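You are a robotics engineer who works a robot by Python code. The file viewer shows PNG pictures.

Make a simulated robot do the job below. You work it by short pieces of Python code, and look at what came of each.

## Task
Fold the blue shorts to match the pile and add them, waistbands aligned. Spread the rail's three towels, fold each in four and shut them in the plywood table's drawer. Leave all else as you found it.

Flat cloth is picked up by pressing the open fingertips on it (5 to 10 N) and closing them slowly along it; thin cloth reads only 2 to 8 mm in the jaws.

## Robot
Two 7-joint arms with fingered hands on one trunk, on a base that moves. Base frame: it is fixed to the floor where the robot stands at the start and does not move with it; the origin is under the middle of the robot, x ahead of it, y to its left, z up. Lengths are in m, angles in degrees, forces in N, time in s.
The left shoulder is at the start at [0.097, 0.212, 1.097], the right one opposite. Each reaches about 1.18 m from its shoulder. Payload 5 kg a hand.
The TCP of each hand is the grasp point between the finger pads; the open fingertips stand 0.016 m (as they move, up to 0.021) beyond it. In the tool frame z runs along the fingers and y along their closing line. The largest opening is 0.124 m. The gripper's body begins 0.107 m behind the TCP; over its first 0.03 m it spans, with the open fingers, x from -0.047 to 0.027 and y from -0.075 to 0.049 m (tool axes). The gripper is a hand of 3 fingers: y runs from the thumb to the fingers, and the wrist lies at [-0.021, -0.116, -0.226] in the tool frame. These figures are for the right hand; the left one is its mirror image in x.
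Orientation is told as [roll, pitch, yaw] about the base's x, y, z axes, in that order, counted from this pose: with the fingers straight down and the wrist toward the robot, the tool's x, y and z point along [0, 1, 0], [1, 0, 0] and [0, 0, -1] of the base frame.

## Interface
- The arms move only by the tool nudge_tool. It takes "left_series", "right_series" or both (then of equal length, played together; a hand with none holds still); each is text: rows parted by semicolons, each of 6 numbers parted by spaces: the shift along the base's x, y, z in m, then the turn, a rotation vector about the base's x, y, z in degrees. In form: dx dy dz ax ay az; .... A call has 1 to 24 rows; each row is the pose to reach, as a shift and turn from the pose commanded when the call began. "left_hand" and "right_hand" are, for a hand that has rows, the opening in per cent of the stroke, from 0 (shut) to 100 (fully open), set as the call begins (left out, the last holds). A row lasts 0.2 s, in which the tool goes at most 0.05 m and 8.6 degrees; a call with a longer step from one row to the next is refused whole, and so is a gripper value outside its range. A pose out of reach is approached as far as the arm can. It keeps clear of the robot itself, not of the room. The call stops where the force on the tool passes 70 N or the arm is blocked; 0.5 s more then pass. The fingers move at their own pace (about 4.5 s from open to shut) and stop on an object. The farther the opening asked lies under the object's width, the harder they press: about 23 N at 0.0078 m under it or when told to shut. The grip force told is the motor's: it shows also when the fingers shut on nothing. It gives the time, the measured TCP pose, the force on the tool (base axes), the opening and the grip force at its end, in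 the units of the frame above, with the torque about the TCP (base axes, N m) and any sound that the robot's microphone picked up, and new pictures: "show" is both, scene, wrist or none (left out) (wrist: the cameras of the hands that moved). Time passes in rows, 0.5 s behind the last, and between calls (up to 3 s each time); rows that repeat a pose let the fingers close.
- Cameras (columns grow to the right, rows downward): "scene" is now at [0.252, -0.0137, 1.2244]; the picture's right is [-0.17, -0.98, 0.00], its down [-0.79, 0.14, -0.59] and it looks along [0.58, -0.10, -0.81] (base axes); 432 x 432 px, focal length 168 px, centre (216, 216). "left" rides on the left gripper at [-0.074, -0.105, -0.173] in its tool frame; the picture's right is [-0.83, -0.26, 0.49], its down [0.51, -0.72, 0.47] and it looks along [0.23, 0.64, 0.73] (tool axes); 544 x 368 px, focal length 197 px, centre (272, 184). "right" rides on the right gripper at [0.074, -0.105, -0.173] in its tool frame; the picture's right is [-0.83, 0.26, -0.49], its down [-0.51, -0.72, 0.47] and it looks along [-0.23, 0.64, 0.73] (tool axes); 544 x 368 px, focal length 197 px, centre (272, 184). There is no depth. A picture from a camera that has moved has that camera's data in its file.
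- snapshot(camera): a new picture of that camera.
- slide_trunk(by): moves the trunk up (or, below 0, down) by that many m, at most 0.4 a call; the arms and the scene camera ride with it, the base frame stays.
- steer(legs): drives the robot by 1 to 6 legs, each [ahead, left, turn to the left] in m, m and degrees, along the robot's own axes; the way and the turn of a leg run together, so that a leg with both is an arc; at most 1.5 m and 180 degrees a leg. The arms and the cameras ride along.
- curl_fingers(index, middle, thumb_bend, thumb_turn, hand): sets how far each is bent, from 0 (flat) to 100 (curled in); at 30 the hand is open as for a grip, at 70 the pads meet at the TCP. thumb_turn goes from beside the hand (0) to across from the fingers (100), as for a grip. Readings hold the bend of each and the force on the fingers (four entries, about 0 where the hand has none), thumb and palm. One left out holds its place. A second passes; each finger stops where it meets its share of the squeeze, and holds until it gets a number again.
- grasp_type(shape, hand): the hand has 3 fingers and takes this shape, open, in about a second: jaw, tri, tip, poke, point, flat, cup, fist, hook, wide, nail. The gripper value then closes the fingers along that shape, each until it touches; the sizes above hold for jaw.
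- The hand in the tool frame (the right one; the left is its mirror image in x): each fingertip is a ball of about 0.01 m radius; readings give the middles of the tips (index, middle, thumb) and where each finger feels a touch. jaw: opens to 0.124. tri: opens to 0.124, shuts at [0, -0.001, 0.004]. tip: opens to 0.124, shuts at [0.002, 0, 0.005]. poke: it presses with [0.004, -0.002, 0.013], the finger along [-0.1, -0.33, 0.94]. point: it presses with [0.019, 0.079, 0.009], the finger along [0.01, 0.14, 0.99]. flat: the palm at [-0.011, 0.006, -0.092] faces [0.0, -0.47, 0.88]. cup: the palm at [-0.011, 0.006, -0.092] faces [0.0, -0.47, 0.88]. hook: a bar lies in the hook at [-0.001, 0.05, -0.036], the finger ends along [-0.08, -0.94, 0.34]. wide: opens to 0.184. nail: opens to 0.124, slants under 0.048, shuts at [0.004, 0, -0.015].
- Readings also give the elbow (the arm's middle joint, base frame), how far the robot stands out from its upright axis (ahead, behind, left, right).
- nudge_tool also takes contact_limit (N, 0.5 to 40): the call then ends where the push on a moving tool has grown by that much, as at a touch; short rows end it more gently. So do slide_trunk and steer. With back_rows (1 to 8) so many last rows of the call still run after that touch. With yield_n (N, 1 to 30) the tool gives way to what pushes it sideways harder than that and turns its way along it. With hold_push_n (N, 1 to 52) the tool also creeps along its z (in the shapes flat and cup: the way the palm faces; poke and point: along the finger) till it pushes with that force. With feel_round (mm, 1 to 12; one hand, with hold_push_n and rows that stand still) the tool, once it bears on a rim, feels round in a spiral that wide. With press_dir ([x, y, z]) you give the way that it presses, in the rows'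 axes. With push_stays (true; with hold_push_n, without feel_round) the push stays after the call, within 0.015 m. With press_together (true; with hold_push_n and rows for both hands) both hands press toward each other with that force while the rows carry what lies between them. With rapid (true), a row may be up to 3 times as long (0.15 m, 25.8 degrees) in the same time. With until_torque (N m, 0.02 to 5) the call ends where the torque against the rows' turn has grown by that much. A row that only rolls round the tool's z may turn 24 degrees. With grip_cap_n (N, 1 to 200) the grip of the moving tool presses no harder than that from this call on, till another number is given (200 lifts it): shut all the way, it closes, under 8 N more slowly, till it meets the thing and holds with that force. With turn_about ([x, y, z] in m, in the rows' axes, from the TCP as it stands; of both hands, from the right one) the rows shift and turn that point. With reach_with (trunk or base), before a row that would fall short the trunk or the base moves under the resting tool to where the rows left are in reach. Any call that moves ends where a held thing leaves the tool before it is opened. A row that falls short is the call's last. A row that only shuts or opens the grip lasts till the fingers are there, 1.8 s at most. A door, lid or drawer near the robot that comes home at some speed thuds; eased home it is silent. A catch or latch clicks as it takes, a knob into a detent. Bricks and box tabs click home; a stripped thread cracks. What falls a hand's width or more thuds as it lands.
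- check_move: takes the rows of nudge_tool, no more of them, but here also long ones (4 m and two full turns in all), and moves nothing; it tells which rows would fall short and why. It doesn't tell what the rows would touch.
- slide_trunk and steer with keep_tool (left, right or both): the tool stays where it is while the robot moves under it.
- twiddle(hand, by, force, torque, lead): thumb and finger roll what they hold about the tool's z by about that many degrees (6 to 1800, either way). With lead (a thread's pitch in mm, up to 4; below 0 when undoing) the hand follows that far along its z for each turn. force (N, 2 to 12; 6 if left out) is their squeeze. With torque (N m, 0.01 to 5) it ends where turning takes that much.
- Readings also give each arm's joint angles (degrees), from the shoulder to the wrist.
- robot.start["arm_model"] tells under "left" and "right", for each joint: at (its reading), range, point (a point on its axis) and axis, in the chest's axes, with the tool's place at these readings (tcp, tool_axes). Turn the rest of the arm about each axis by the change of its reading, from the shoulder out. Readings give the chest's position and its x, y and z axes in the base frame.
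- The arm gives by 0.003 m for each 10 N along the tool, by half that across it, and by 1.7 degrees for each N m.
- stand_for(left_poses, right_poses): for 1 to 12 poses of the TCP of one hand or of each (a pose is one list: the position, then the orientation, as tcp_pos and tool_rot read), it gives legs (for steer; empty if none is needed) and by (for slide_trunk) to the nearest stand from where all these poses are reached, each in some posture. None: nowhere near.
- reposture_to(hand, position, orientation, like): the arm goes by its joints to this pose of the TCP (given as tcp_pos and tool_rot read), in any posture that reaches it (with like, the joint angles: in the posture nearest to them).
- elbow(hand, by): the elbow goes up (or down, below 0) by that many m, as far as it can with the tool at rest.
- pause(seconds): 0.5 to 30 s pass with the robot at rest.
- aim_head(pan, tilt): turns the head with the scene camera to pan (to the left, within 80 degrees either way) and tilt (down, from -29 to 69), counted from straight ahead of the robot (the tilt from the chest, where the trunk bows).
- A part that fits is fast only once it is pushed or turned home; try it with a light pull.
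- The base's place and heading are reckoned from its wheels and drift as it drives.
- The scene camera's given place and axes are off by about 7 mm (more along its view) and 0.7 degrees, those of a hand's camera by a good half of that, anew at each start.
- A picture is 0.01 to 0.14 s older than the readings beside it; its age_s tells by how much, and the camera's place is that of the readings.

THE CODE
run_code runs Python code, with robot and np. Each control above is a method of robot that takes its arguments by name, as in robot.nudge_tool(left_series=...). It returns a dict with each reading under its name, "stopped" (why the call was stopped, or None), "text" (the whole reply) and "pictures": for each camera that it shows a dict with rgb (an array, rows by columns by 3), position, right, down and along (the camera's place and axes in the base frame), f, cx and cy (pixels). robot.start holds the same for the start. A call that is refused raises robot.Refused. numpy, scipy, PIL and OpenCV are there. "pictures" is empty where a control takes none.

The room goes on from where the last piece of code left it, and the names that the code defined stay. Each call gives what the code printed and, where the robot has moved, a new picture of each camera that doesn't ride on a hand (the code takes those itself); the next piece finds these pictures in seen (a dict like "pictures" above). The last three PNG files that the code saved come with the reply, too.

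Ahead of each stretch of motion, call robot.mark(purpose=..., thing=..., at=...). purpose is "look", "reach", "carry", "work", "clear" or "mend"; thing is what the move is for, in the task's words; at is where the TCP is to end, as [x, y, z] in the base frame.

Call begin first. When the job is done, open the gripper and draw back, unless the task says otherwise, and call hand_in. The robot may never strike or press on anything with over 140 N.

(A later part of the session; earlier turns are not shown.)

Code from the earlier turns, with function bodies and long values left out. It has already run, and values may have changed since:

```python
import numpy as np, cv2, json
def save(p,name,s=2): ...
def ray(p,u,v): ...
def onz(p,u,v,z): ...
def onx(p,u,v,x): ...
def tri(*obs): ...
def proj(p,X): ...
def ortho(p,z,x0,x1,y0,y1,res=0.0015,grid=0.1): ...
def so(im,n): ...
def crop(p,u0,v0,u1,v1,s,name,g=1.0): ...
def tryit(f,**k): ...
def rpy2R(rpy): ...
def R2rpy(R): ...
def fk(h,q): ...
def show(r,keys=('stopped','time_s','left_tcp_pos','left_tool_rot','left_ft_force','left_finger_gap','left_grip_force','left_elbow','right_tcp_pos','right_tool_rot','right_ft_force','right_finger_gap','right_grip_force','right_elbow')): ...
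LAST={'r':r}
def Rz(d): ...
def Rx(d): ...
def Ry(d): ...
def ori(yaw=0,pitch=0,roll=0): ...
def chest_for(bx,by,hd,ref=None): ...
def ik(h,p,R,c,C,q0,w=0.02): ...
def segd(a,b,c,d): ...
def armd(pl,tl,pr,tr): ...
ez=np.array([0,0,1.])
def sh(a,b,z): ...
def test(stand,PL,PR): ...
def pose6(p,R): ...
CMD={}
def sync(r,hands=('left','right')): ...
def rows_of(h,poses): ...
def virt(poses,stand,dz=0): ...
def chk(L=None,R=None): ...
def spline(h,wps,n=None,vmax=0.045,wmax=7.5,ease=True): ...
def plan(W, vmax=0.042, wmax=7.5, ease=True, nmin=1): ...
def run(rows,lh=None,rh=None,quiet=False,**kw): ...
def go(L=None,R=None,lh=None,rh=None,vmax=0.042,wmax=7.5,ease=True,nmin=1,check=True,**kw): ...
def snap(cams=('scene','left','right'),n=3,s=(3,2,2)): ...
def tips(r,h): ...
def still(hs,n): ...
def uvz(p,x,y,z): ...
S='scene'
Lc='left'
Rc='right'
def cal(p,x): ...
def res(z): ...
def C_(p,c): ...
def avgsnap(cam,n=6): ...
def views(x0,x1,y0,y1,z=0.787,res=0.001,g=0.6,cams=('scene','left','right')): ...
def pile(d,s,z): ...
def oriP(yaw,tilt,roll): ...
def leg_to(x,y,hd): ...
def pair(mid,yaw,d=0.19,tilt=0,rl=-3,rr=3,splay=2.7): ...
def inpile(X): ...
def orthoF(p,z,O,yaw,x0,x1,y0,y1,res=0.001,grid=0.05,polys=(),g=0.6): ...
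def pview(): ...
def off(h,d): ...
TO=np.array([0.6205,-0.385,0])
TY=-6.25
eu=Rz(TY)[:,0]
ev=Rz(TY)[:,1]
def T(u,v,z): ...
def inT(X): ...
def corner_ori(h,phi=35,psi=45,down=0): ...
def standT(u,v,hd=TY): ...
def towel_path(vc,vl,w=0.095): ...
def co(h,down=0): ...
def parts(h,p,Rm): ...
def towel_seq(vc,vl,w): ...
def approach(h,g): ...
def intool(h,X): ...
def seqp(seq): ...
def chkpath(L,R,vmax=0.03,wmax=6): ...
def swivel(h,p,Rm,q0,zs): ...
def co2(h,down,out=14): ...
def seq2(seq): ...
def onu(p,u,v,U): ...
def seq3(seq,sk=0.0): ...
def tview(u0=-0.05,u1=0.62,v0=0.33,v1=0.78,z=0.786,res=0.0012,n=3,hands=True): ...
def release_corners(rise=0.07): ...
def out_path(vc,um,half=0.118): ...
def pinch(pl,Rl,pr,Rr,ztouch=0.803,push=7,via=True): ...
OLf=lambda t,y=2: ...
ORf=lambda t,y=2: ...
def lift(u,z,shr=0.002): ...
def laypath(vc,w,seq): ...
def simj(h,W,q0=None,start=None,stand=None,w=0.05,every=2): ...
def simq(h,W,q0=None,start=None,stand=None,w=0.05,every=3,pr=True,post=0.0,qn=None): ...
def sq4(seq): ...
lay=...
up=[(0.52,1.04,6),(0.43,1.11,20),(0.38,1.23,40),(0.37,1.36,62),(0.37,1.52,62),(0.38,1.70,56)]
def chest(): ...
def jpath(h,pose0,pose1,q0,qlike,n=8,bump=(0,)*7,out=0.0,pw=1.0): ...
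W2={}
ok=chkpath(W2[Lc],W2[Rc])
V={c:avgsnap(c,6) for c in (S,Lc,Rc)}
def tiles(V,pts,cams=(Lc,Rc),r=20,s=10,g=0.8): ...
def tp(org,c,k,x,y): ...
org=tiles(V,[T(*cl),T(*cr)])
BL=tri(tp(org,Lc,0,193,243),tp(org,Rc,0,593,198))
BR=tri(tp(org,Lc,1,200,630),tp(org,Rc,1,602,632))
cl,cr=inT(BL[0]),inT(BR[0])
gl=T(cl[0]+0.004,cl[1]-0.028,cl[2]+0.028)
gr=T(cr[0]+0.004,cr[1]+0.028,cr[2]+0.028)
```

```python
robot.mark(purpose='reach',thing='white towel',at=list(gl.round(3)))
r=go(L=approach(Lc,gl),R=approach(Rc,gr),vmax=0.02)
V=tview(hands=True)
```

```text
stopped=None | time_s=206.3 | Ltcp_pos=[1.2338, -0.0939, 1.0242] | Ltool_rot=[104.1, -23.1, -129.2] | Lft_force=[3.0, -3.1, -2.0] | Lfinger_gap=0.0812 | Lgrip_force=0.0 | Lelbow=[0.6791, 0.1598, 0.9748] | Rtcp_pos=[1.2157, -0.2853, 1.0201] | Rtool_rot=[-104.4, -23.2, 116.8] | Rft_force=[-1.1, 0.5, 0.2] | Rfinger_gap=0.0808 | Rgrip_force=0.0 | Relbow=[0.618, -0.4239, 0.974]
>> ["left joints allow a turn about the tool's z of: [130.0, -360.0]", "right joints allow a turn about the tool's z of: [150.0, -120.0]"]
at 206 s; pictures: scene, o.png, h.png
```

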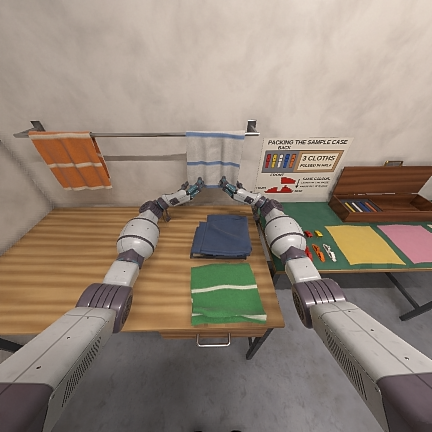

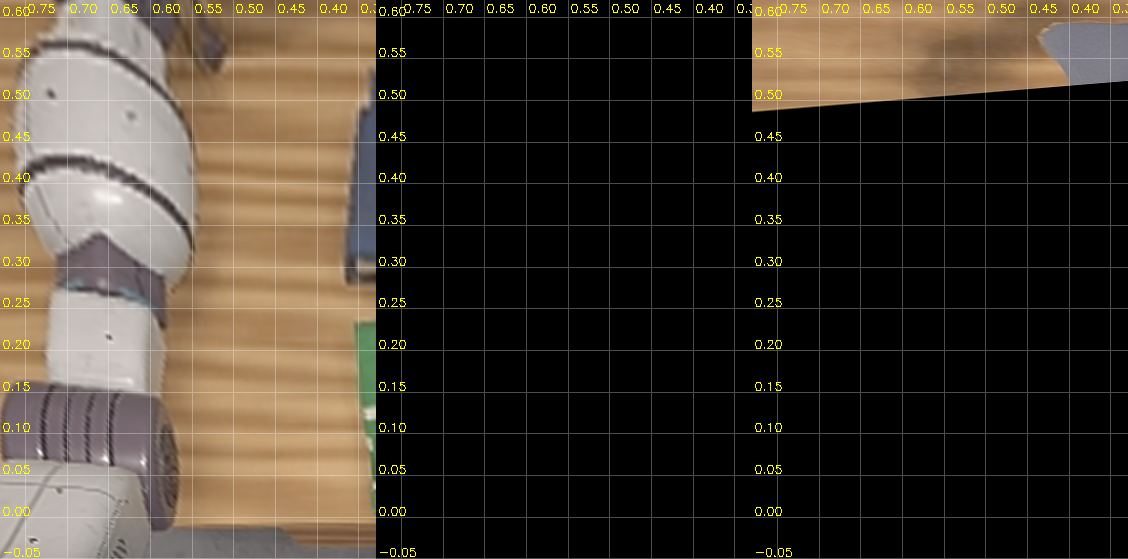

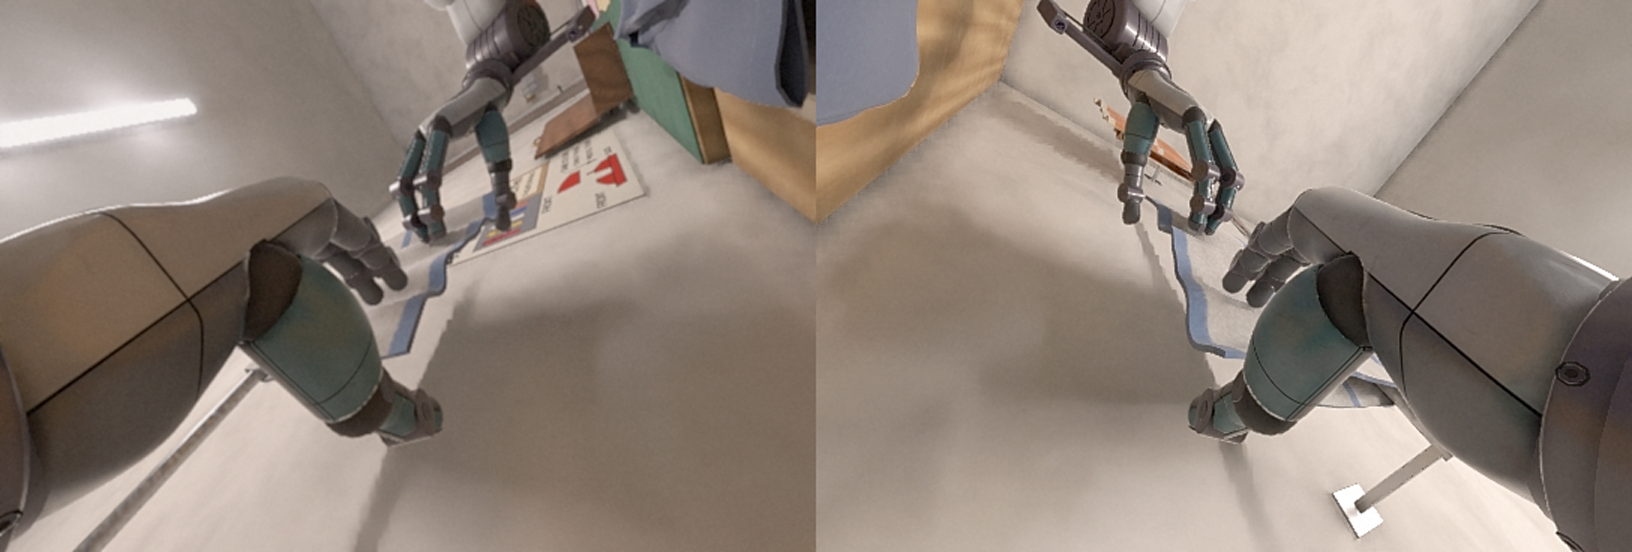

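```python
robot.mark(purpose='work',thing='white towel',at=list(gl.round(3)))
r=run(still((Lc,Rc),13),lh=0,rh=0)
print(r['left_fingertips'],r['right_fingertips'])
V=tview(hands=True)
vW=(inT(gl)[1]+inT(gr)[1])/2; wW=(inT(gl)[1]-inT(gr)[1])/2; print(vW,wW,r['left_joint angles'],r['right_joint angles'])
for o in (8,14,20,25):
    os_=[o*0.2,o*0.6,o,o,o,14]
    sq=[(u,vW,z,d,wW,oo) for (u,z,d),oo in zip(up,os_)]
    for h,P in zip((Lc,Rc),sq4(sq)):
        Q=simq(h,P,pr=False)
        print(h,o,'min|j6|',np.abs(Q[:,5]).min().round(0),'j5',Q[:,4].min().round(0),Q[:,4].max().round(0),'j7',Q[:,6].min().round(0),Q[:,6].max().round(0),'maxstep',np.abs(np.diff(Q,axis=0)).max().round(0),'end',Q[-1].round(0))
```

```text
stopped=None | time_s=212.3 | Ltcp_pos=[1.2337, -0.0938, 1.0242] | Ltool_rot=[104.1, -23.1, -129.2] | Lft_force=[2.9, -3.3, -2.0] | Lfinger_gap=0.0 | Lgrip_force=23.2 | Lelbow=[0.6791, 0.1598, 0.9748] | Rtcp_pos=[1.2157, -0.2854, 1.02] | Rtool_rot=[-104.4, -23.1, 116.8] | Rft_force=[-1.1, 0.4, 0.3] | Rfinger_gap=0.0 | Rgrip_force=23.2 | Relbow=[0.618, -0.4239, 0.974]
>> ["left joints allow a turn about the tool's z of: [130.0, -360.0]", "right joints allow a turn about the tool's z of: [150.0, -120.0]"]
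[[-0.0085, 0.0042, 0.0049], [0.0151, 0.0033, 0.0048], [0.001, -0.014, 0.0033]] [[0.0097, 0.0055, 0.0056], [-0.0149, 0.0015, 0.0039], [0.0005, -0.0102, 0.0042]]
0.26001694543950515 0.09607851633565034 [61.4, 11.8, -10.0, 50.9, -48.1, 66.5, 0.9] [61.6, 9.5, -10.1, 50.2, -49.0, 65.5, -0.5]
left 8 min|j6| 1.0 j5 -59.0 4.0 j7 5.0 148.0 maxstep 22.0 end [ 170.   44. -118.   89.  -48.   23.  148.]
right 8 min|j6| 0.0 j5 -62.0 15.0 j7 4.0 154.0 maxstep 24.0 end [ 170.   41. -118.   89.  -52.   21.  154.]
left 14 min|j6| 3.0 j5 -58.0 116.0 j7 -22.0 62.0 maxstep 45.0 end [ 161.   46. -104.   89.  116.  -29.  -22.]
right 14 min|j6| 5.0 j5 -60.0 114.0 j7 -18.0 59.0 maxstep 28.0 end [ 162.   44. -105.   89.  114.  -27.  -18.]
left 20 min|j6| 2.0 j5 -59.0 97.0 j7 -15.0 53.0 maxstep 17.0 end [142.  46. -76.  89.  97. -42. -15.]
right 20 min|j6| 1.0 j5 -61.0 92.0 j7 -11.0 51.0 maxstep 18.0 end [140.  44. -73.  89.  92. -44. -11.]
left 25 min|j6| 5.0 j5 -59.0 89.0 j7 -15.0 48.0 maxstep 18.0 end [132.  43. -60.  89.  89. -51. -15.]
right 25 min|j6| 7.0 j5 -60.0 85.0 j7 -11.0 46.0 maxstep 18.0 end [131.  41. -59.  89.  85. -52. -11.]
at 212 s; pictures: scene, o.png, h.png
```

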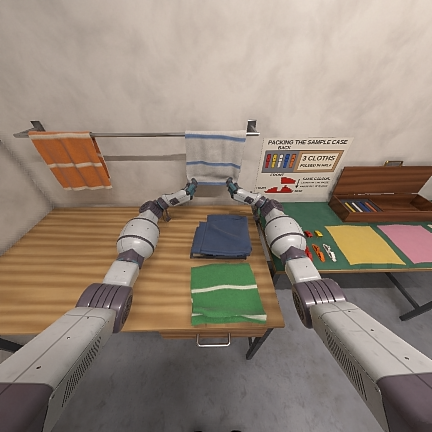

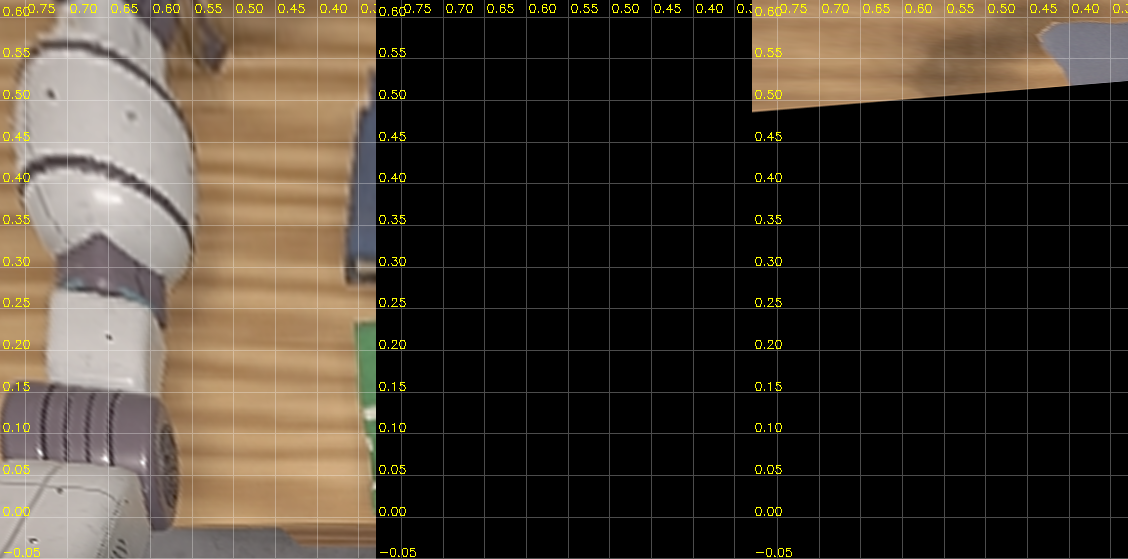

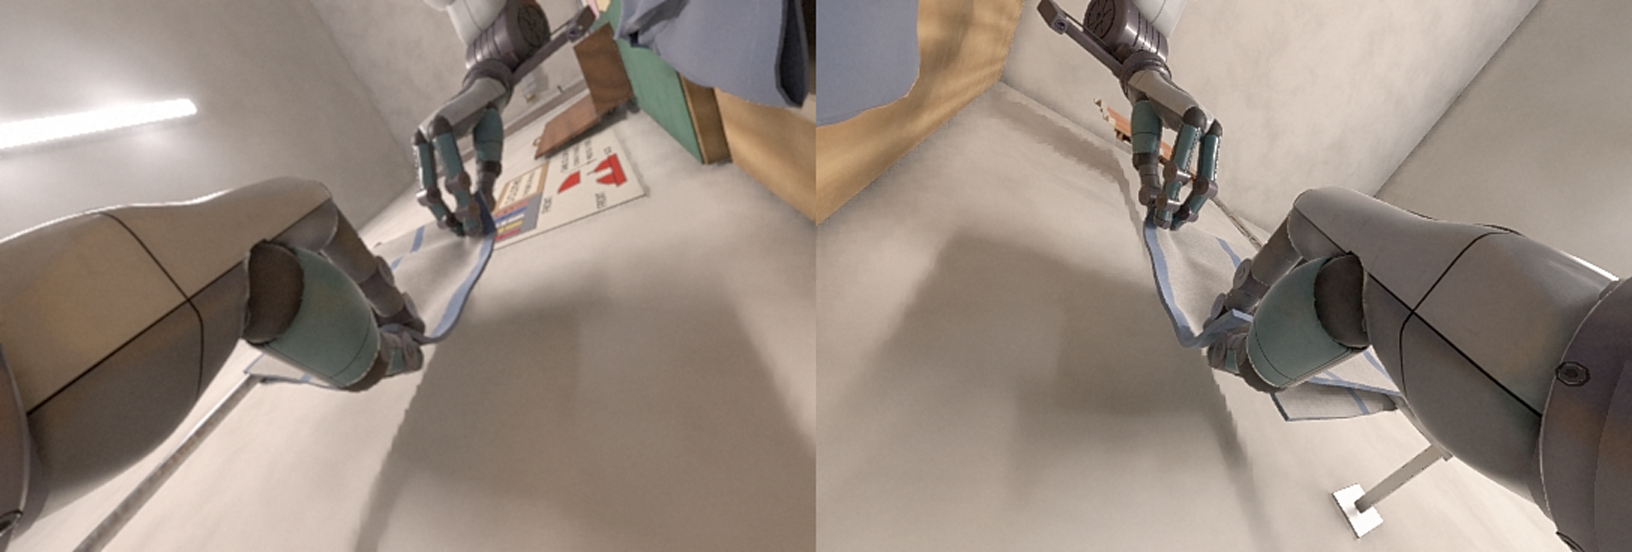

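```python
def gap(PL,PR):
    pts=np.array([(0.074,-0.105,-0.173),(-0.021,-0.116,-0.226),(0,0,0),(0.02,0.05,-0.05),(-0.025,0.05,-0.05),(0.02,0.045,-0.1),(-0.03,0.045,-0.1),(0,-0.05,-0.07)])
    A=PL[0]+(pts*[-1,1,1])@PL[1].T; B=PR[0]+pts@PR[1].T
    return np.linalg.norm(A[:,None]-B[None],axis=2).min().round(3)
wW=0.095
upW=[(0.52,vW,1.04,6,wW,6),(0.43,vW,1.11,20,wW,16),(0.38,vW,1.23,40,wW,23),(0.37,vW,1.36,60,wW,23),(0.37,vW,1.52,62,wW,21),(0.38,vW,1.70,56,wW,16)]
LL,RR=sq4(upW); print([gap(a,b) for a,b in zip(LL,RR)])
layW=[(u,0.535,z,d,wW,14) for u,z,d in lay]
st=standT(-0.36,0.535)
for h,P,P2 in zip((Lc,Rc),(LL,RR),sq4(layW)):
    Q=simq(h,P,every=4)
    st0=(P[-1][0]+0.025*eu+0.29*ev,P[-1][1])
    Q2=simq(h,P2,q0=Q[-1],start=st0,stand=st,every=5)
print(chkpath(LL,RR))
```

```text
[np.float64(0.125), np.float64(0.104), np.float64(0.098), np.float64(0.11), np.float64(0.114), np.float64(0.116)]
l 0 [0.558 0.356 1.028] [ 56.  13. -10.  60. -49.  60.   5.] 0.0 elb [-0.03  0.56  0.95]
l 4 [0.436 0.355 1.102] [ 46.  35. -28. 105. -58.  10.  44.] 0.1 elb [-0.14  0.72  0.96]
l 8 [0.38  0.355 1.231] [ 86.  59. -67. 124.  -3. -30.  37.] 0.0 elb [-0.08  0.85  1.2 ]
l 12 [0.37  0.355 1.374] [113.  59. -73. 120.  47. -37.  25.] 0.0 elb [-0.06  0.85  1.33]
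l 16 [0.37  0.355 1.517] [126.  54. -71. 109.  70. -43.  12.] 0.0 elb [-0.04  0.82  1.4 ]
l 20 [0.377 0.355 1.659] [134.  47. -67.  95.  85. -47.  -6.] 0.0 elb [-0.02  0.78  1.46]
l 22 [0.38  0.355 1.7  ] [136.  44. -66.  90.  88. -48. -11.] 0.0 elb [-0.01  0.77  1.47]
l 0 [0.407 0.643 1.681] [134.  46. -66.  92.  88. -48. -10.] 0.0 elb [0.01 1.06 1.46]
l 5 [0.437 0.63  1.512] [122.  51. -70. 102.  81. -37.  -5.] 0.0 elb [0.01 1.1  1.39]
l 10 [0.502 0.63  1.351] [111.  51. -74. 100.  76. -26.  -8.] 0.0 elb [0.02 1.09 1.32]
l 15 [0.445 0.63  1.217] [ 96.  56. -71. 111.  58. -23.   6.] 0.0 elb [-0.02  1.12  1.24]
l 20 [0.318 0.63  1.101] [ 72.  63. -61. 127.  32. -24.  23.] 0.0 elb [-0.1   1.16  1.17]
l 25 [0.199 0.63  0.977] [ 40.  65. -48. 136.   5. -22.  35.] 0.0 elb [-0.21  1.17  1.1 ]
l 30 [0.082 0.63  0.851] [  8.  59. -35. 135. -16. -14.  38.] 0.0 elb [-0.34  1.14  1.04]
l 32 [0.055 0.63  0.822] [  1.  57. -33. 134. -20. -11.  38.] 0.0 elb [-0.37  1.13  1.03]
r 0 [0.562 0.164 1.024] [ 57.  11. -10.  60. -50.  59.   4.] 0.0 elb [-0.03 -0.05  0.95]
r 4 [0.439 0.165 1.099] [ 47.  33. -31. 104. -59.   9.  44.] 0.1 elb [-0.13 -0.22  0.95]
r 8 [0.38  0.165 1.229] [ 85.  55. -67. 124.  -4. -33.  36.] 0.0 elb [-0.06 -0.34  1.19]
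r 12 [0.37  0.165 1.372] [111.  55. -71. 120.  44. -41.  27.] 0.0 elb [-0.03 -0.34  1.32]
r 16 [0.37  0.165 1.515] [124.  51. -69. 110.  66. -46.  15.] 0.0 elb [-0.02 -0.32  1.39]
r 20 [0.377 0.165 1.659] [132.  44. -65.  95.  80. -49.  -3.] 0.0 elb [-0.   -0.28  1.46]
r 22 [0.38  0.165 1.7  ] [134.  42. -63.  90.  84. -50.  -8.] 0.0 elb [ 0.   -0.26  1.47]
r 0 [0.407 0.453 1.681] [133.  43. -64.  92.  83. -49.  -7.] 0.0 elb [0.03 0.02 1.46]
r 5 [0.437 0.44  1.512] [120.  50. -67. 102.  79. -39.  -5.] 0.0 elb [ 0.02 -0.02  1.38]
r 10 [0.502 0.44  1.351] [108.  50. -71. 100.  75. -28.  -8.] 0.0 elb [ 0.03 -0.02  1.31]
r 15 [0.445 0.44  1.217] [ 94.  55. -68. 111.  57. -24.   5.] 0.0 elb [-0.01 -0.05  1.23]
r 20 [0.318 0.44  1.101] [ 71.  62. -59. 127.  33. -25.  22.] 0.0 elb [-0.1  -0.09  1.16]
r 25 [0.199 0.44  0.977] [ 40.  63. -48. 136.   7. -23.  33.] 0.0 elb [-0.21 -0.1   1.09]
r 30 [0.082 0.44  0.851] [  8.  58. -36. 135. -14. -15.  36.] 0.0 elb [-0.34 -0.08  1.04]
r 32 [0.055 0.44  0.822] [  2.  56. -34. 134. -17. -12.  35.] 0.0 elb [-0.37 -0.07  1.03]
every row is in reach
at 212 s; pictures: scene
```

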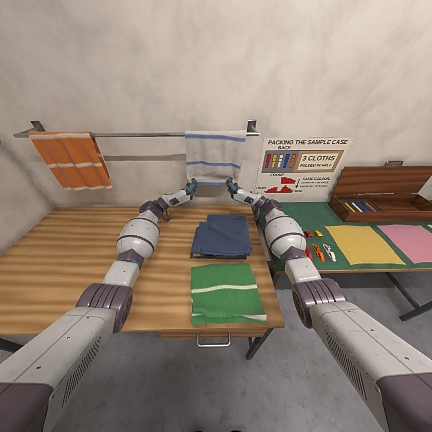

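```python
robot.mark(purpose='carry',thing='white towel',at=list(LL[-1][0].round(3)))
r=go(L=LL,R=RR,vmax=0.035,wmax=6)
print(r['left_joint angles'],r['right_joint angles'],r['chest position'])
V=snap(s=(2,2,2))
```

```text
stopped=None | time_s=218.1 | Ltcp_pos=[1.0374, -0.0728, 1.7001] | Ltool_rot=[39.9, -39.5, -76.7] | Lft_force=[1.9, -2.5, -1.5] | Lfinger_gap=0.0 | Lgrip_force=23.1 | Lelbow=[0.675, 0.3891, 1.492] | Rtcp_pos=[1.0162, -0.2622, 1.7] | Rtool_rot=[-39.9, -39.6, 64.1] | Rft_force=[-0.6, 0.7, -0.8] | Rfinger_gap=0.0 | Rgrip_force=23.0 | Relbow=[0.587, -0.648, 1.4839]
>> ["left joints allow a turn about the tool's z of: [150.0, -180.0]", "right joints allow a turn about the tool's z of: [170.0, -160.0]"]
[139.7, 45.7, -72.2, 89.7, 91.6, -44.9, -11.1] [136.2, 42.4, -66.9, 90.2, 85.4, -47.8, -7.3] [0.294, -0.103, 1.3144]
at 222 s; pictures: scene, s.png, l.png, r.png
```

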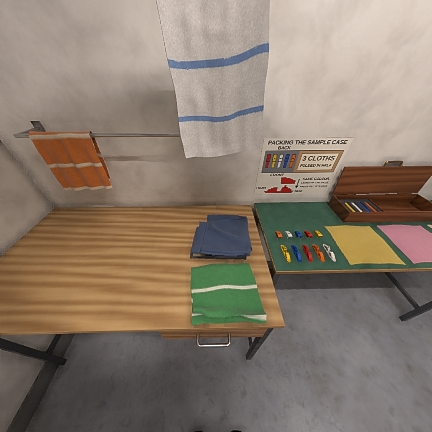

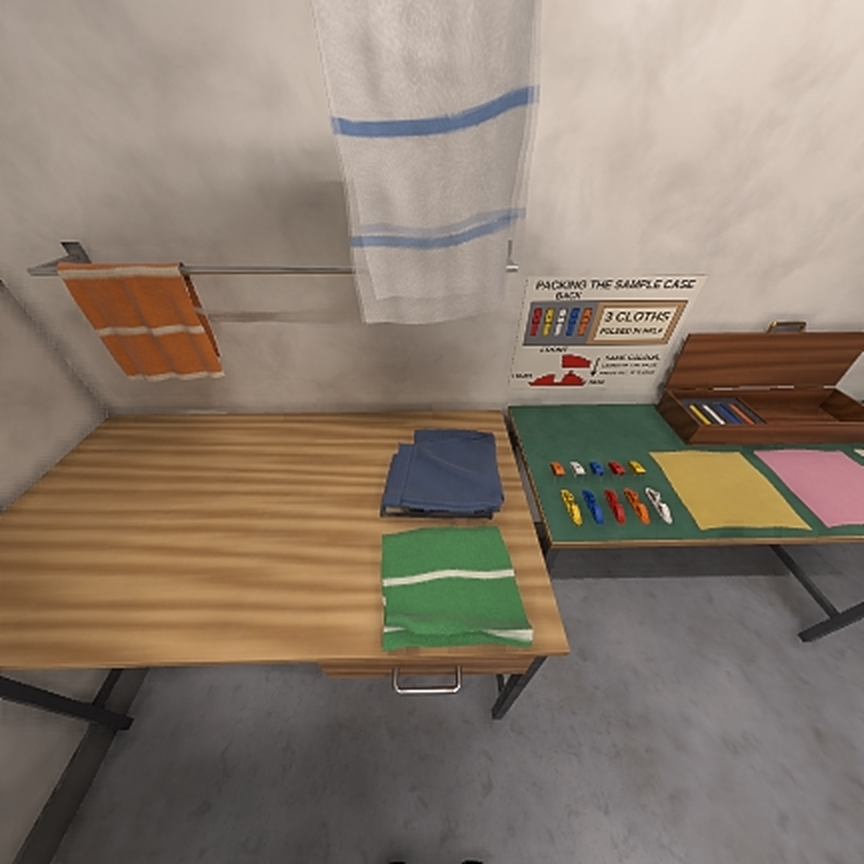

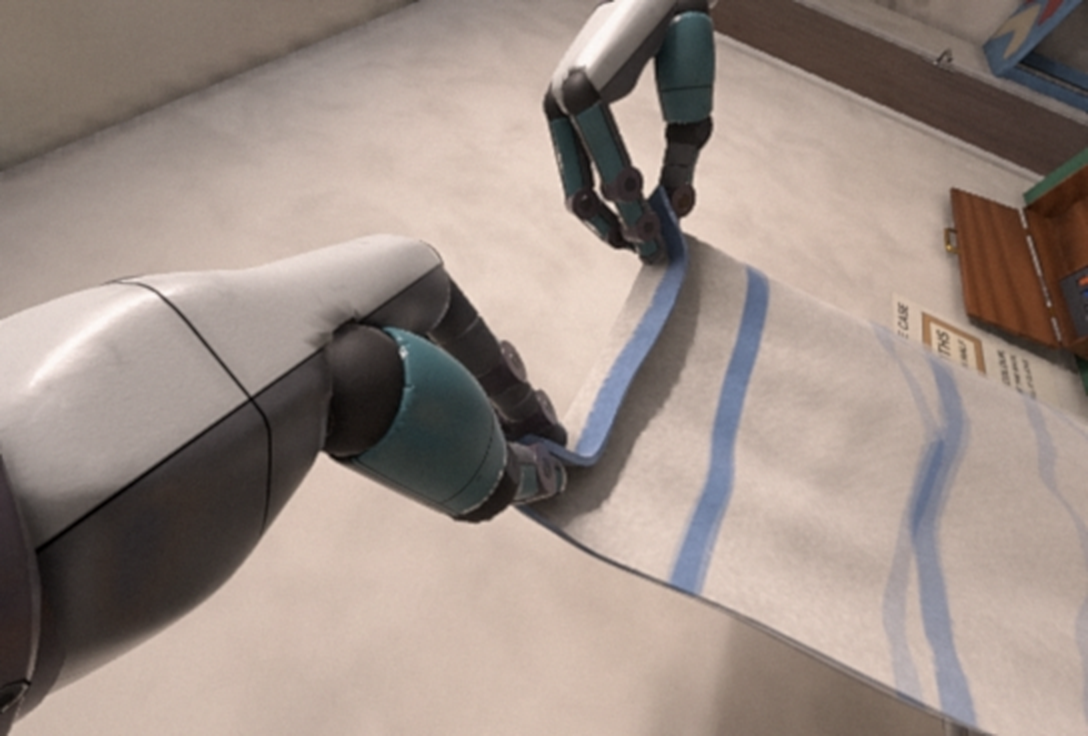

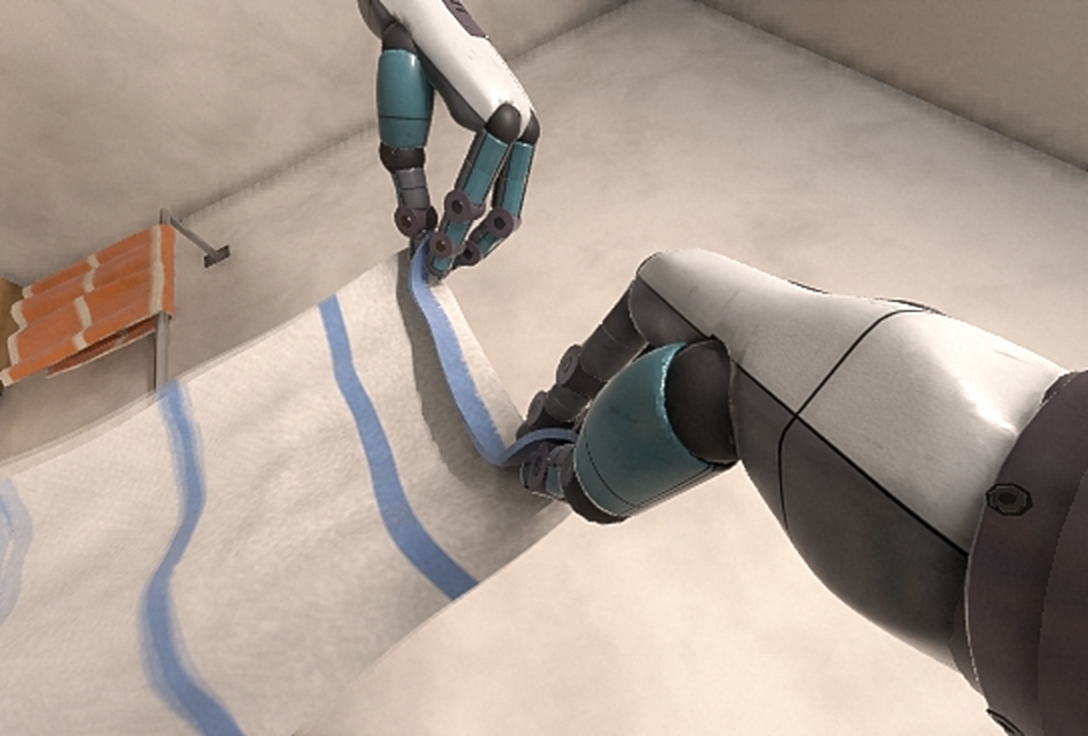

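```python
robot.mark(purpose='carry',thing='white towel',at=list(T(0.405,0.55,1.70).round(3)))
r=robot.steer(legs=[leg_to(*standT(-0.36,0.535))]); sync(r); show(r); print(r['robot x, y, heading'])
print(inT(CMD[Lc][0]),inT(CMD[Rc][0]))
V=snap(n=1,s=(2,2,2))
```

```text
stopped=None | time_s=224.8 | Ltcp_pos=[1.0975, 0.207, 1.6989] | Ltool_rot=[39.8, -39.6, -76.6] | Lft_force=[2.1, -2.2, -1.7] | Lfinger_gap=0.0 | Lgrip_force=23.5 | Lelbow=[0.734, 0.6671, 1.492] | Rtcp_pos=[1.0767, 0.0175, 1.6991] | Rtool_rot=[-39.9, -39.5, 64.1] | Rft_force=[-0.3, 0.8, -0.4] | Rfinger_gap=0.0 | Rgrip_force=22.7 | Relbow=[0.6471, -0.3702, 1.4839]
[0.3241, 0.1748, -6.4]
[0.4097 0.6404 1.6989] [0.4097 0.4498 1.6991]
at 227 s; pictures: scene, s.png, l.png, r.png
```

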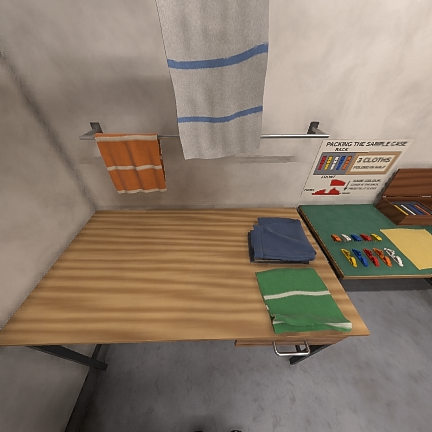

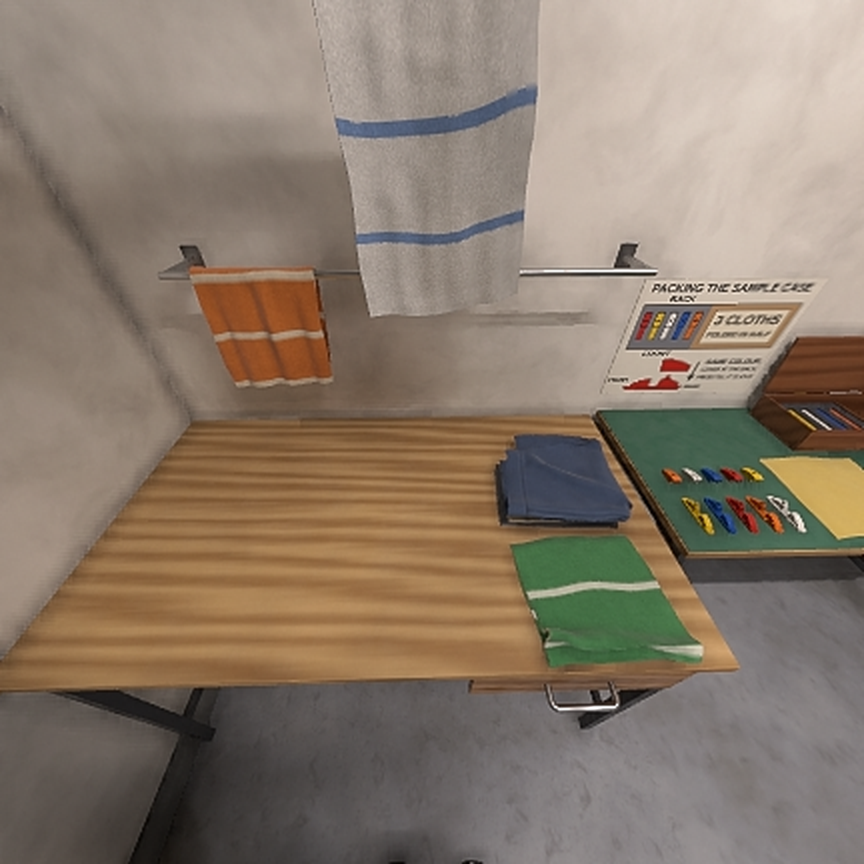

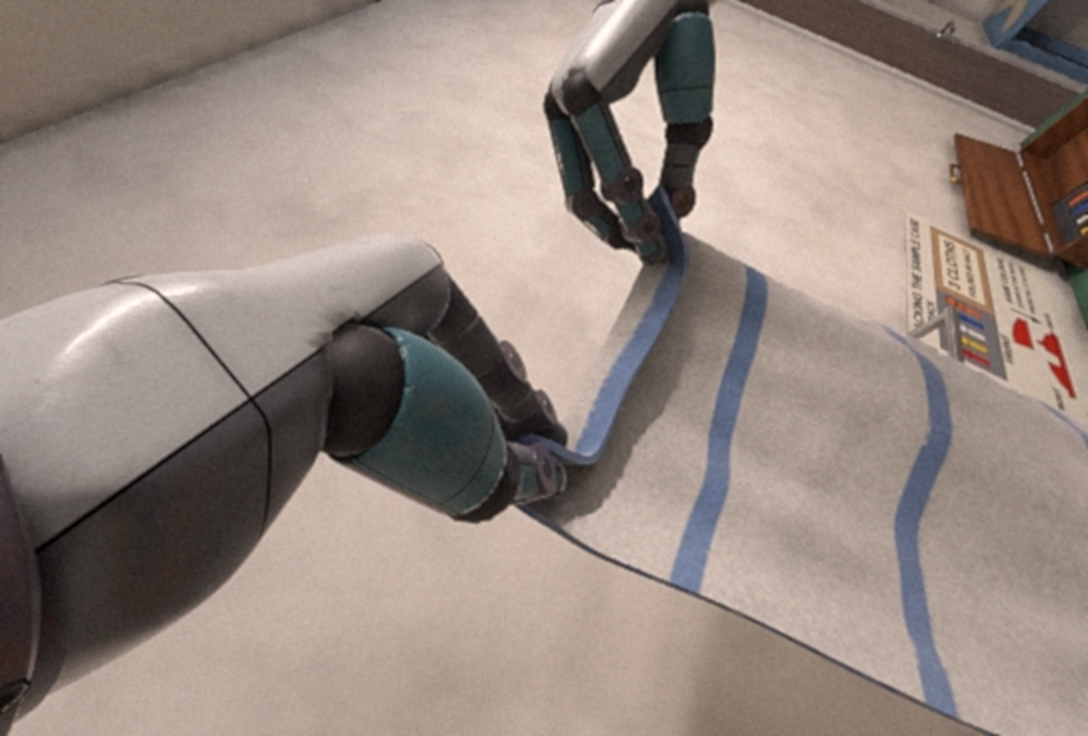

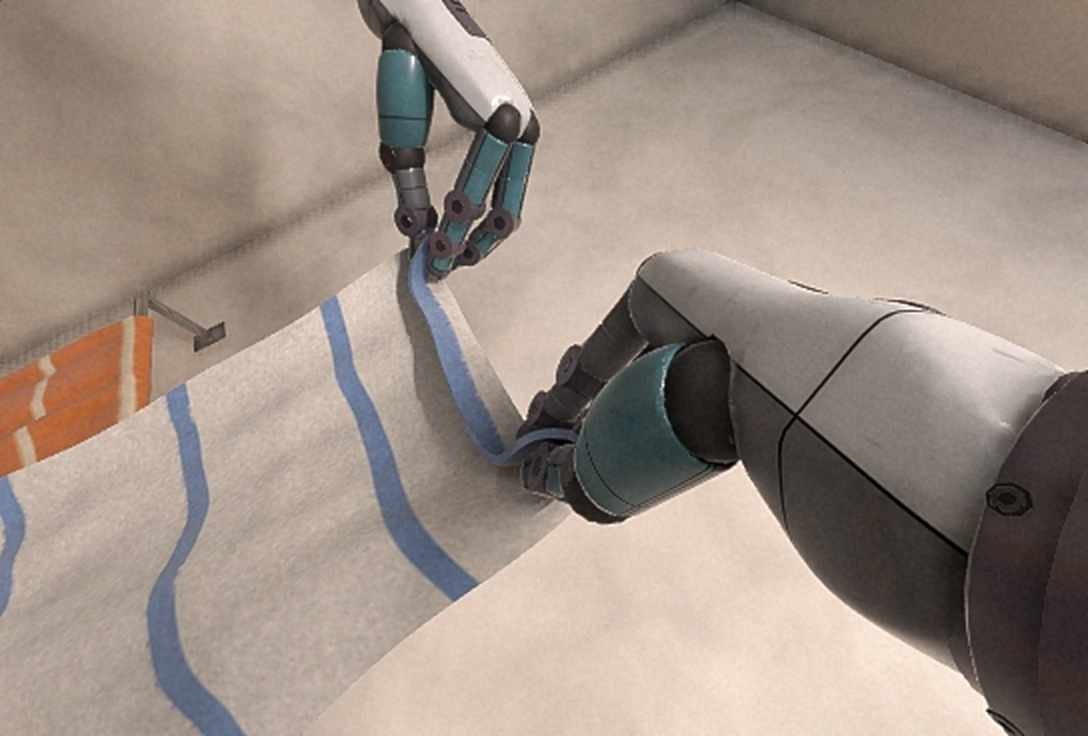

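```python
for px in ((370,317),(445,315),(519,297),(357,239),(524,215),(337,127),(536,95)):
    print(px,onu(V[S],px[0]/2,px[1]/2,0.415).round(3))
for a,b in (((745,267),(478,590)),((684,592),(327,298)),((895,337),(225,735))):
    X,e=tri((V[Lc],a[0]/2,a[1]/2),(V[Rc],b[0]/2,b[1]/2)); print(inT(X).round(3),e)
X,e=tri((V[Lc],935/2,713/2),(V[Rc],177/2,388/2),(V[S],337/2,127/2)); print(inT(X).round(3),e)
X,e=tri((V[Lc],895/2,335/2),(V[S],536/2,95/2)); print(inT(X).round(3),e)
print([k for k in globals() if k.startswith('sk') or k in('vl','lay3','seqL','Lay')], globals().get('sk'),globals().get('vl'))
```

```text
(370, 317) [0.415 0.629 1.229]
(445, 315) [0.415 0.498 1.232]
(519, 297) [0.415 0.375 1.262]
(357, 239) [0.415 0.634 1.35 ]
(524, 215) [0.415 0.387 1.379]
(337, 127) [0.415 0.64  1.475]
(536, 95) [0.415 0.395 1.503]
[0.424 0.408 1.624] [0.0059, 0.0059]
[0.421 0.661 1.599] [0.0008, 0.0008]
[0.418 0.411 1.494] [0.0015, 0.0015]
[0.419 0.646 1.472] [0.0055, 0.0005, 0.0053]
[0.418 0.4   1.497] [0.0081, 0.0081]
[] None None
at 227 s; pictures: none, as the robot has not moved
```

```python
vl=0.568; wW=0.095
layS=[(0.44,vl-0.008,1.50,60,wW,0),(0.51,vl,1.31,64,wW,0),(0.512,vl,1.262,64,wW,0),(0.46,vl,1.228,66,wW,15),(0.38,vl,1.162,68,wW,25),(0.26,vl,1.04,70,wW,35),(0.15,vl,0.925,72,wW,55),(0.05,vl,0.822,76,wW,88)]
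LL,RR=seq3(layS,0.018)
for h,P in ((Lc,LL),(Rc,RR)):
    Q=simq(h,P,pr=False); c,C=chest(); el=np.array([inT(C@fk(h,q)[2][3]+c) for q in Q]); print(h,Q[-1].round(0),Q[:,3].max().round(0),el[:,1].max().round(3),el[:,2].min().round(3),parts(h,*P[-1]))
robot.mark(purpose='work',thing='white towel',at=list(LL[-1][0].round(3)))
r=go(L=LL,R=RR,vmax=0.032,wmax=6)
print(r['left_joint angles'],r['right_joint angles'],r['stands out'])
V=tview(-0.05,0.62,0.28,0.78)
```

```text
left [ -6.  59. -25. 133. -17.  -6.  37.] 136.0 1.18 1.059 {'cam': array([-0.141,  0.744,  0.881]), 'wrist': array([-0.104,  0.83 ,  0.937]), 'thumb': array([0.027, 0.701, 0.787]), 'index': array([0.071, 0.616, 0.849]), 'middle': array([0.089, 0.633, 0.855]), 'knuckle': array([0.019, 0.662, 0.93 ])}
right [ 11.  54. -43. 133. -21. -17.  39.] 135.0 0.013 1.008 {'cam': array([-0.123,  0.392,  0.88 ]), 'wrist': array([-0.086,  0.306,  0.936]), 'thumb': array([0.045, 0.435, 0.786]), 'index': array([0.089, 0.52 , 0.849]), 'middle': array([0.107, 0.503, 0.854]), 'knuckle': array([0.037, 0.474, 0.929])}
stopped=None | time_s=235.4 | Ltcp_pos=[0.7405, 0.2658, 0.8226] | Ltool_rot=[15.7, -35.5, -63.9] | Lft_force=[2.1, -2.0, -0.5] | Lfinger_gap=0.0 | Lgrip_force=23.0 | Lelbow=[0.3549, 0.792, 1.0609] | Rtcp_pos=[0.7381, 0.0755, 0.8217] | Rtool_rot=[-15.6, -35.7, 51.1] | Rft_force=[-0.2, 0.7, -0.1] | Rfinger_gap=0.0 | Rgrip_force=22.9 | Relbow=[0.2858, -0.4091, 1.008]
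>> ["left joints allow a turn about the tool's z of: [30.0, -90.0]", "right joints allow a turn about the tool's z of: [70.0, -90.0]"]
[-5.5, 59.2, -25.5, 133.3, -21.6, -6.4, 41.2] [11.0, 54.4, -43.4, 133.2, -23.3, -17.3, 41.1] [0.46, 0.26, 0.71, 0.68]
at 236 s; pictures: scene, o.png, h.png
```

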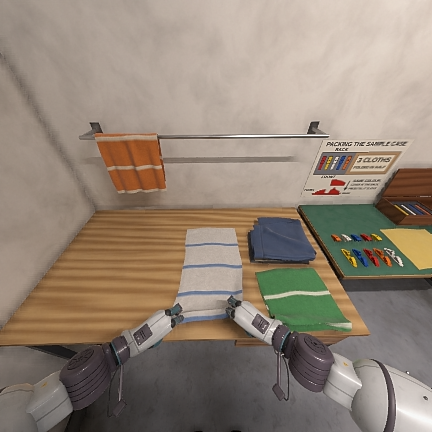

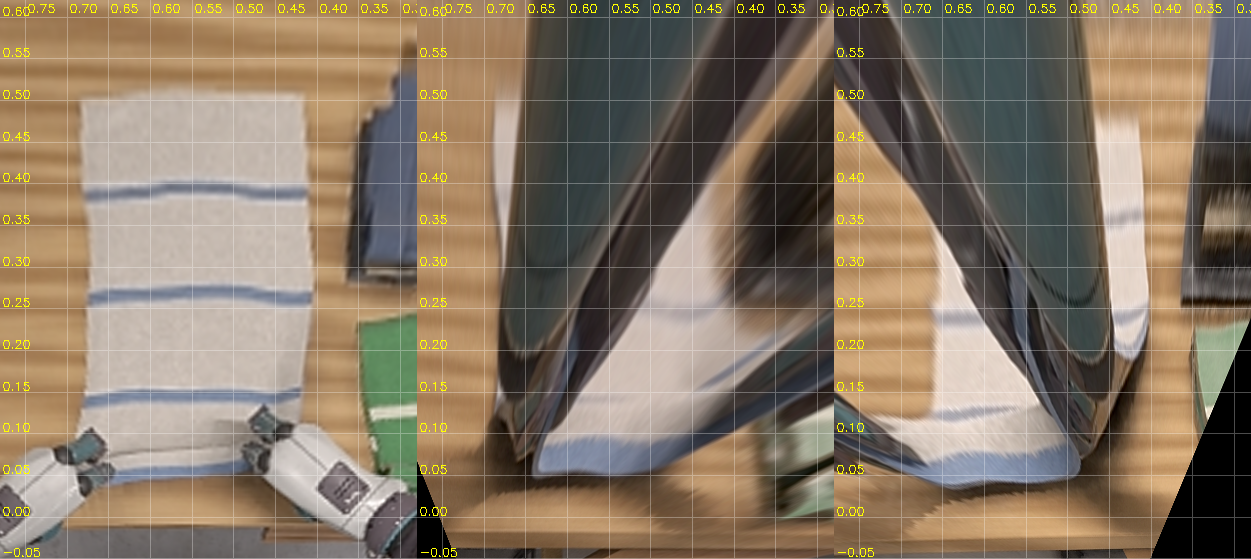

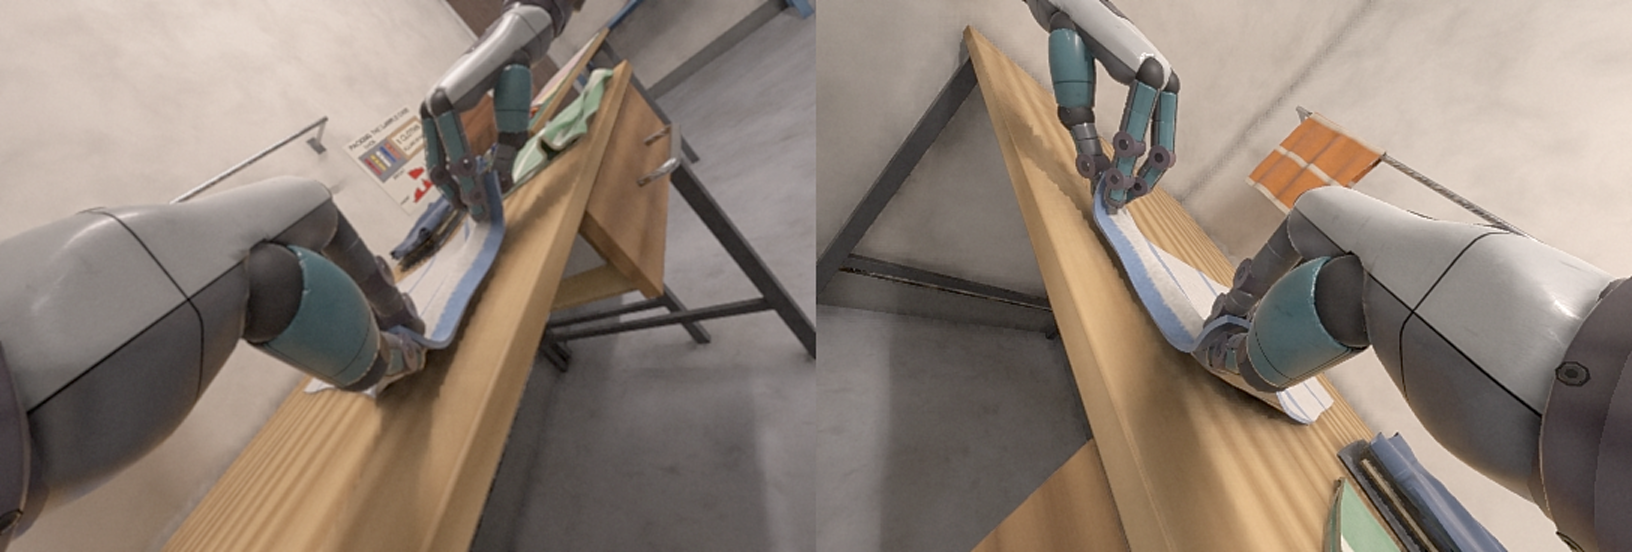

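```python
Wo=out_path(0.545,0.262)
good=True
for h in (Lc,Rc):
    Q=simq(h,Wo[h],every=3); good&=Q[-1][5]<-40 and abs(Q[-1][4])<90
    print([parts(h,*x)['thumb'] for x in Wo[h]])
print(chkpath(Wo[Lc],Wo[Rc]),good)
```

```text
l 0 [0.039 0.682 0.823] [-12.  60. -19. 133. -22.  -3.  42.] 0.0 elb [-0.41  1.15  1.08]
l 3 [0.078 0.736 0.848] [-11.  67. -14. 136.  -9. -15.  49.] 0.0 elb [-0.38  1.17  1.12]
l 6 [0.152 0.713 0.865] [ 17.  62. -29. 136.  14. -41.  46.] 0.0 elb [-0.29  1.15  1.06]
l 9 [0.221 0.68  0.861] [ 36.  46. -37. 129.  21. -72.  46.] 0.0 elb [-0.19  1.07  0.98]
l 11 [0.247 0.663 0.855] [ 42.  39. -39. 124.  21. -82.  47.] 0.0 elb [-0.14  1.02  0.96]
[array([0.013, 0.733, 0.789]), array([0.021, 0.774, 0.804]), array([0.11 , 0.728, 0.845]), array([0.19 , 0.667, 0.852])]
r 0 [0.056 0.454 0.822] [  7.  56. -40. 134. -24. -15.  42.] 0.0 elb [-0.35 -0.07  1.02]
r 3 [0.089 0.386 0.848] [  8.  63. -35. 138. -12. -26.  50.] 0.0 elb [-0.33 -0.1   1.07]
r 6 [0.153 0.379 0.865] [ 24.  59. -38. 136.   9. -46.  50.] 0.0 elb [-0.26 -0.08  1.04]
r 9 [0.219 0.406 0.861] [ 40.  44. -43. 129.  18. -75.  50.] 0.0 elb [-0.16 -0.    0.98]
r 11 [0.247 0.427 0.855] [ 45.  37. -44. 123.  19. -84.  51.] 0.0 elb [-0.12  0.04  0.96]
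[array([0.031, 0.403, 0.788]), array([0.039, 0.362, 0.803]), array([0.11 , 0.362, 0.845]), array([0.19 , 0.423, 0.852])]
every row is in reach True
at 236 s; pictures: scene
```

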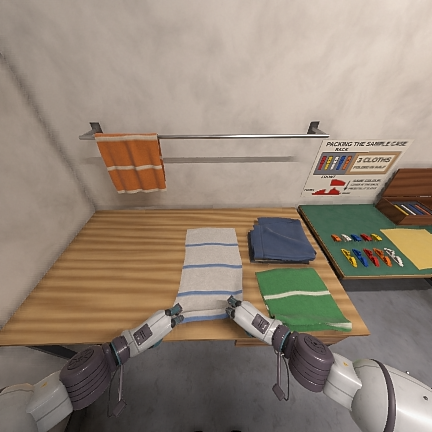

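```python
robot.mark(purpose='clear',thing='white towel',at=list(Wo[Lc][1][0].round(3)))
r=run(still((Lc,Rc),2),lh=30,rh=30)
robot.mark(purpose='reach',thing='white towel',at=list(Wo[Lc][-1][0].round(3)))
r=go(L=Wo[Lc],R=Wo[Rc],lh=50,rh=50,vmax=0.03)
print(r['left_joint angles'],r['right_joint angles'],r['stands out'])
V=tview(-0.05,0.62,0.28,0.78)
```

```text
stopped=None | time_s=237.0 | Ltcp_pos=[0.7409, 0.2659, 0.8228] | Ltool_rot=[15.6, -35.4, -63.9] | Lft_force=[2.1, -1.4, -0.6] | Lfinger_gap=0.0356 | Lgrip_force=0.1 | Lelbow=[0.356, 0.793, 1.061] | Rtcp_pos=[0.7384, 0.0755, 0.8218] | Rtool_rot=[-15.5, -35.6, 51.0] | Rft_force=[-0.3, 0.0, -0.3] | Rfinger_gap=0.038 | Rgrip_force=0.0 | Relbow=[0.2858, -0.4091, 1.008]
>> ["left joints allow a turn about the tool's z of: [30.0, -90.0]", "right joints allow a turn about the tool's z of: [70.0, -90.0]"]
stopped=None | time_s=240.6 | Ltcp_pos=[0.9368, 0.2456, 0.8548] | Ltool_rot=[-1.8, -0.1, -10.3] | Lft_force=[0.0, -0.1, 0.3] | Lfinger_gap=0.06 | Lgrip_force=0.1 | Lelbow=[0.5801, 0.6369, 0.946] | Rtcp_pos=[0.9117, 0.0105, 0.8549] | Rtool_rot=[1.8, -0.2, -2.3] | Rft_force=[0.0, -0.2, -0.2] | Rfinger_gap=0.0592 | Rgrip_force=0.1 | Relbow=[0.5101, -0.334, 0.9659]
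>> ["left joints allow a turn about the tool's z of: [240.0, -50.0]", "right joints allow a turn about the tool's z of: [40.0, -240.0]"]
[39.7, 37.3, -36.6, 123.7, 19.3, -83.3, 44.6] [46.0, 38.3, -45.5, 123.3, 18.8, -83.7, 51.9] [0.69, 0.26, 0.58, 0.58]
at 241 s; pictures: scene, o.png, h.png
```

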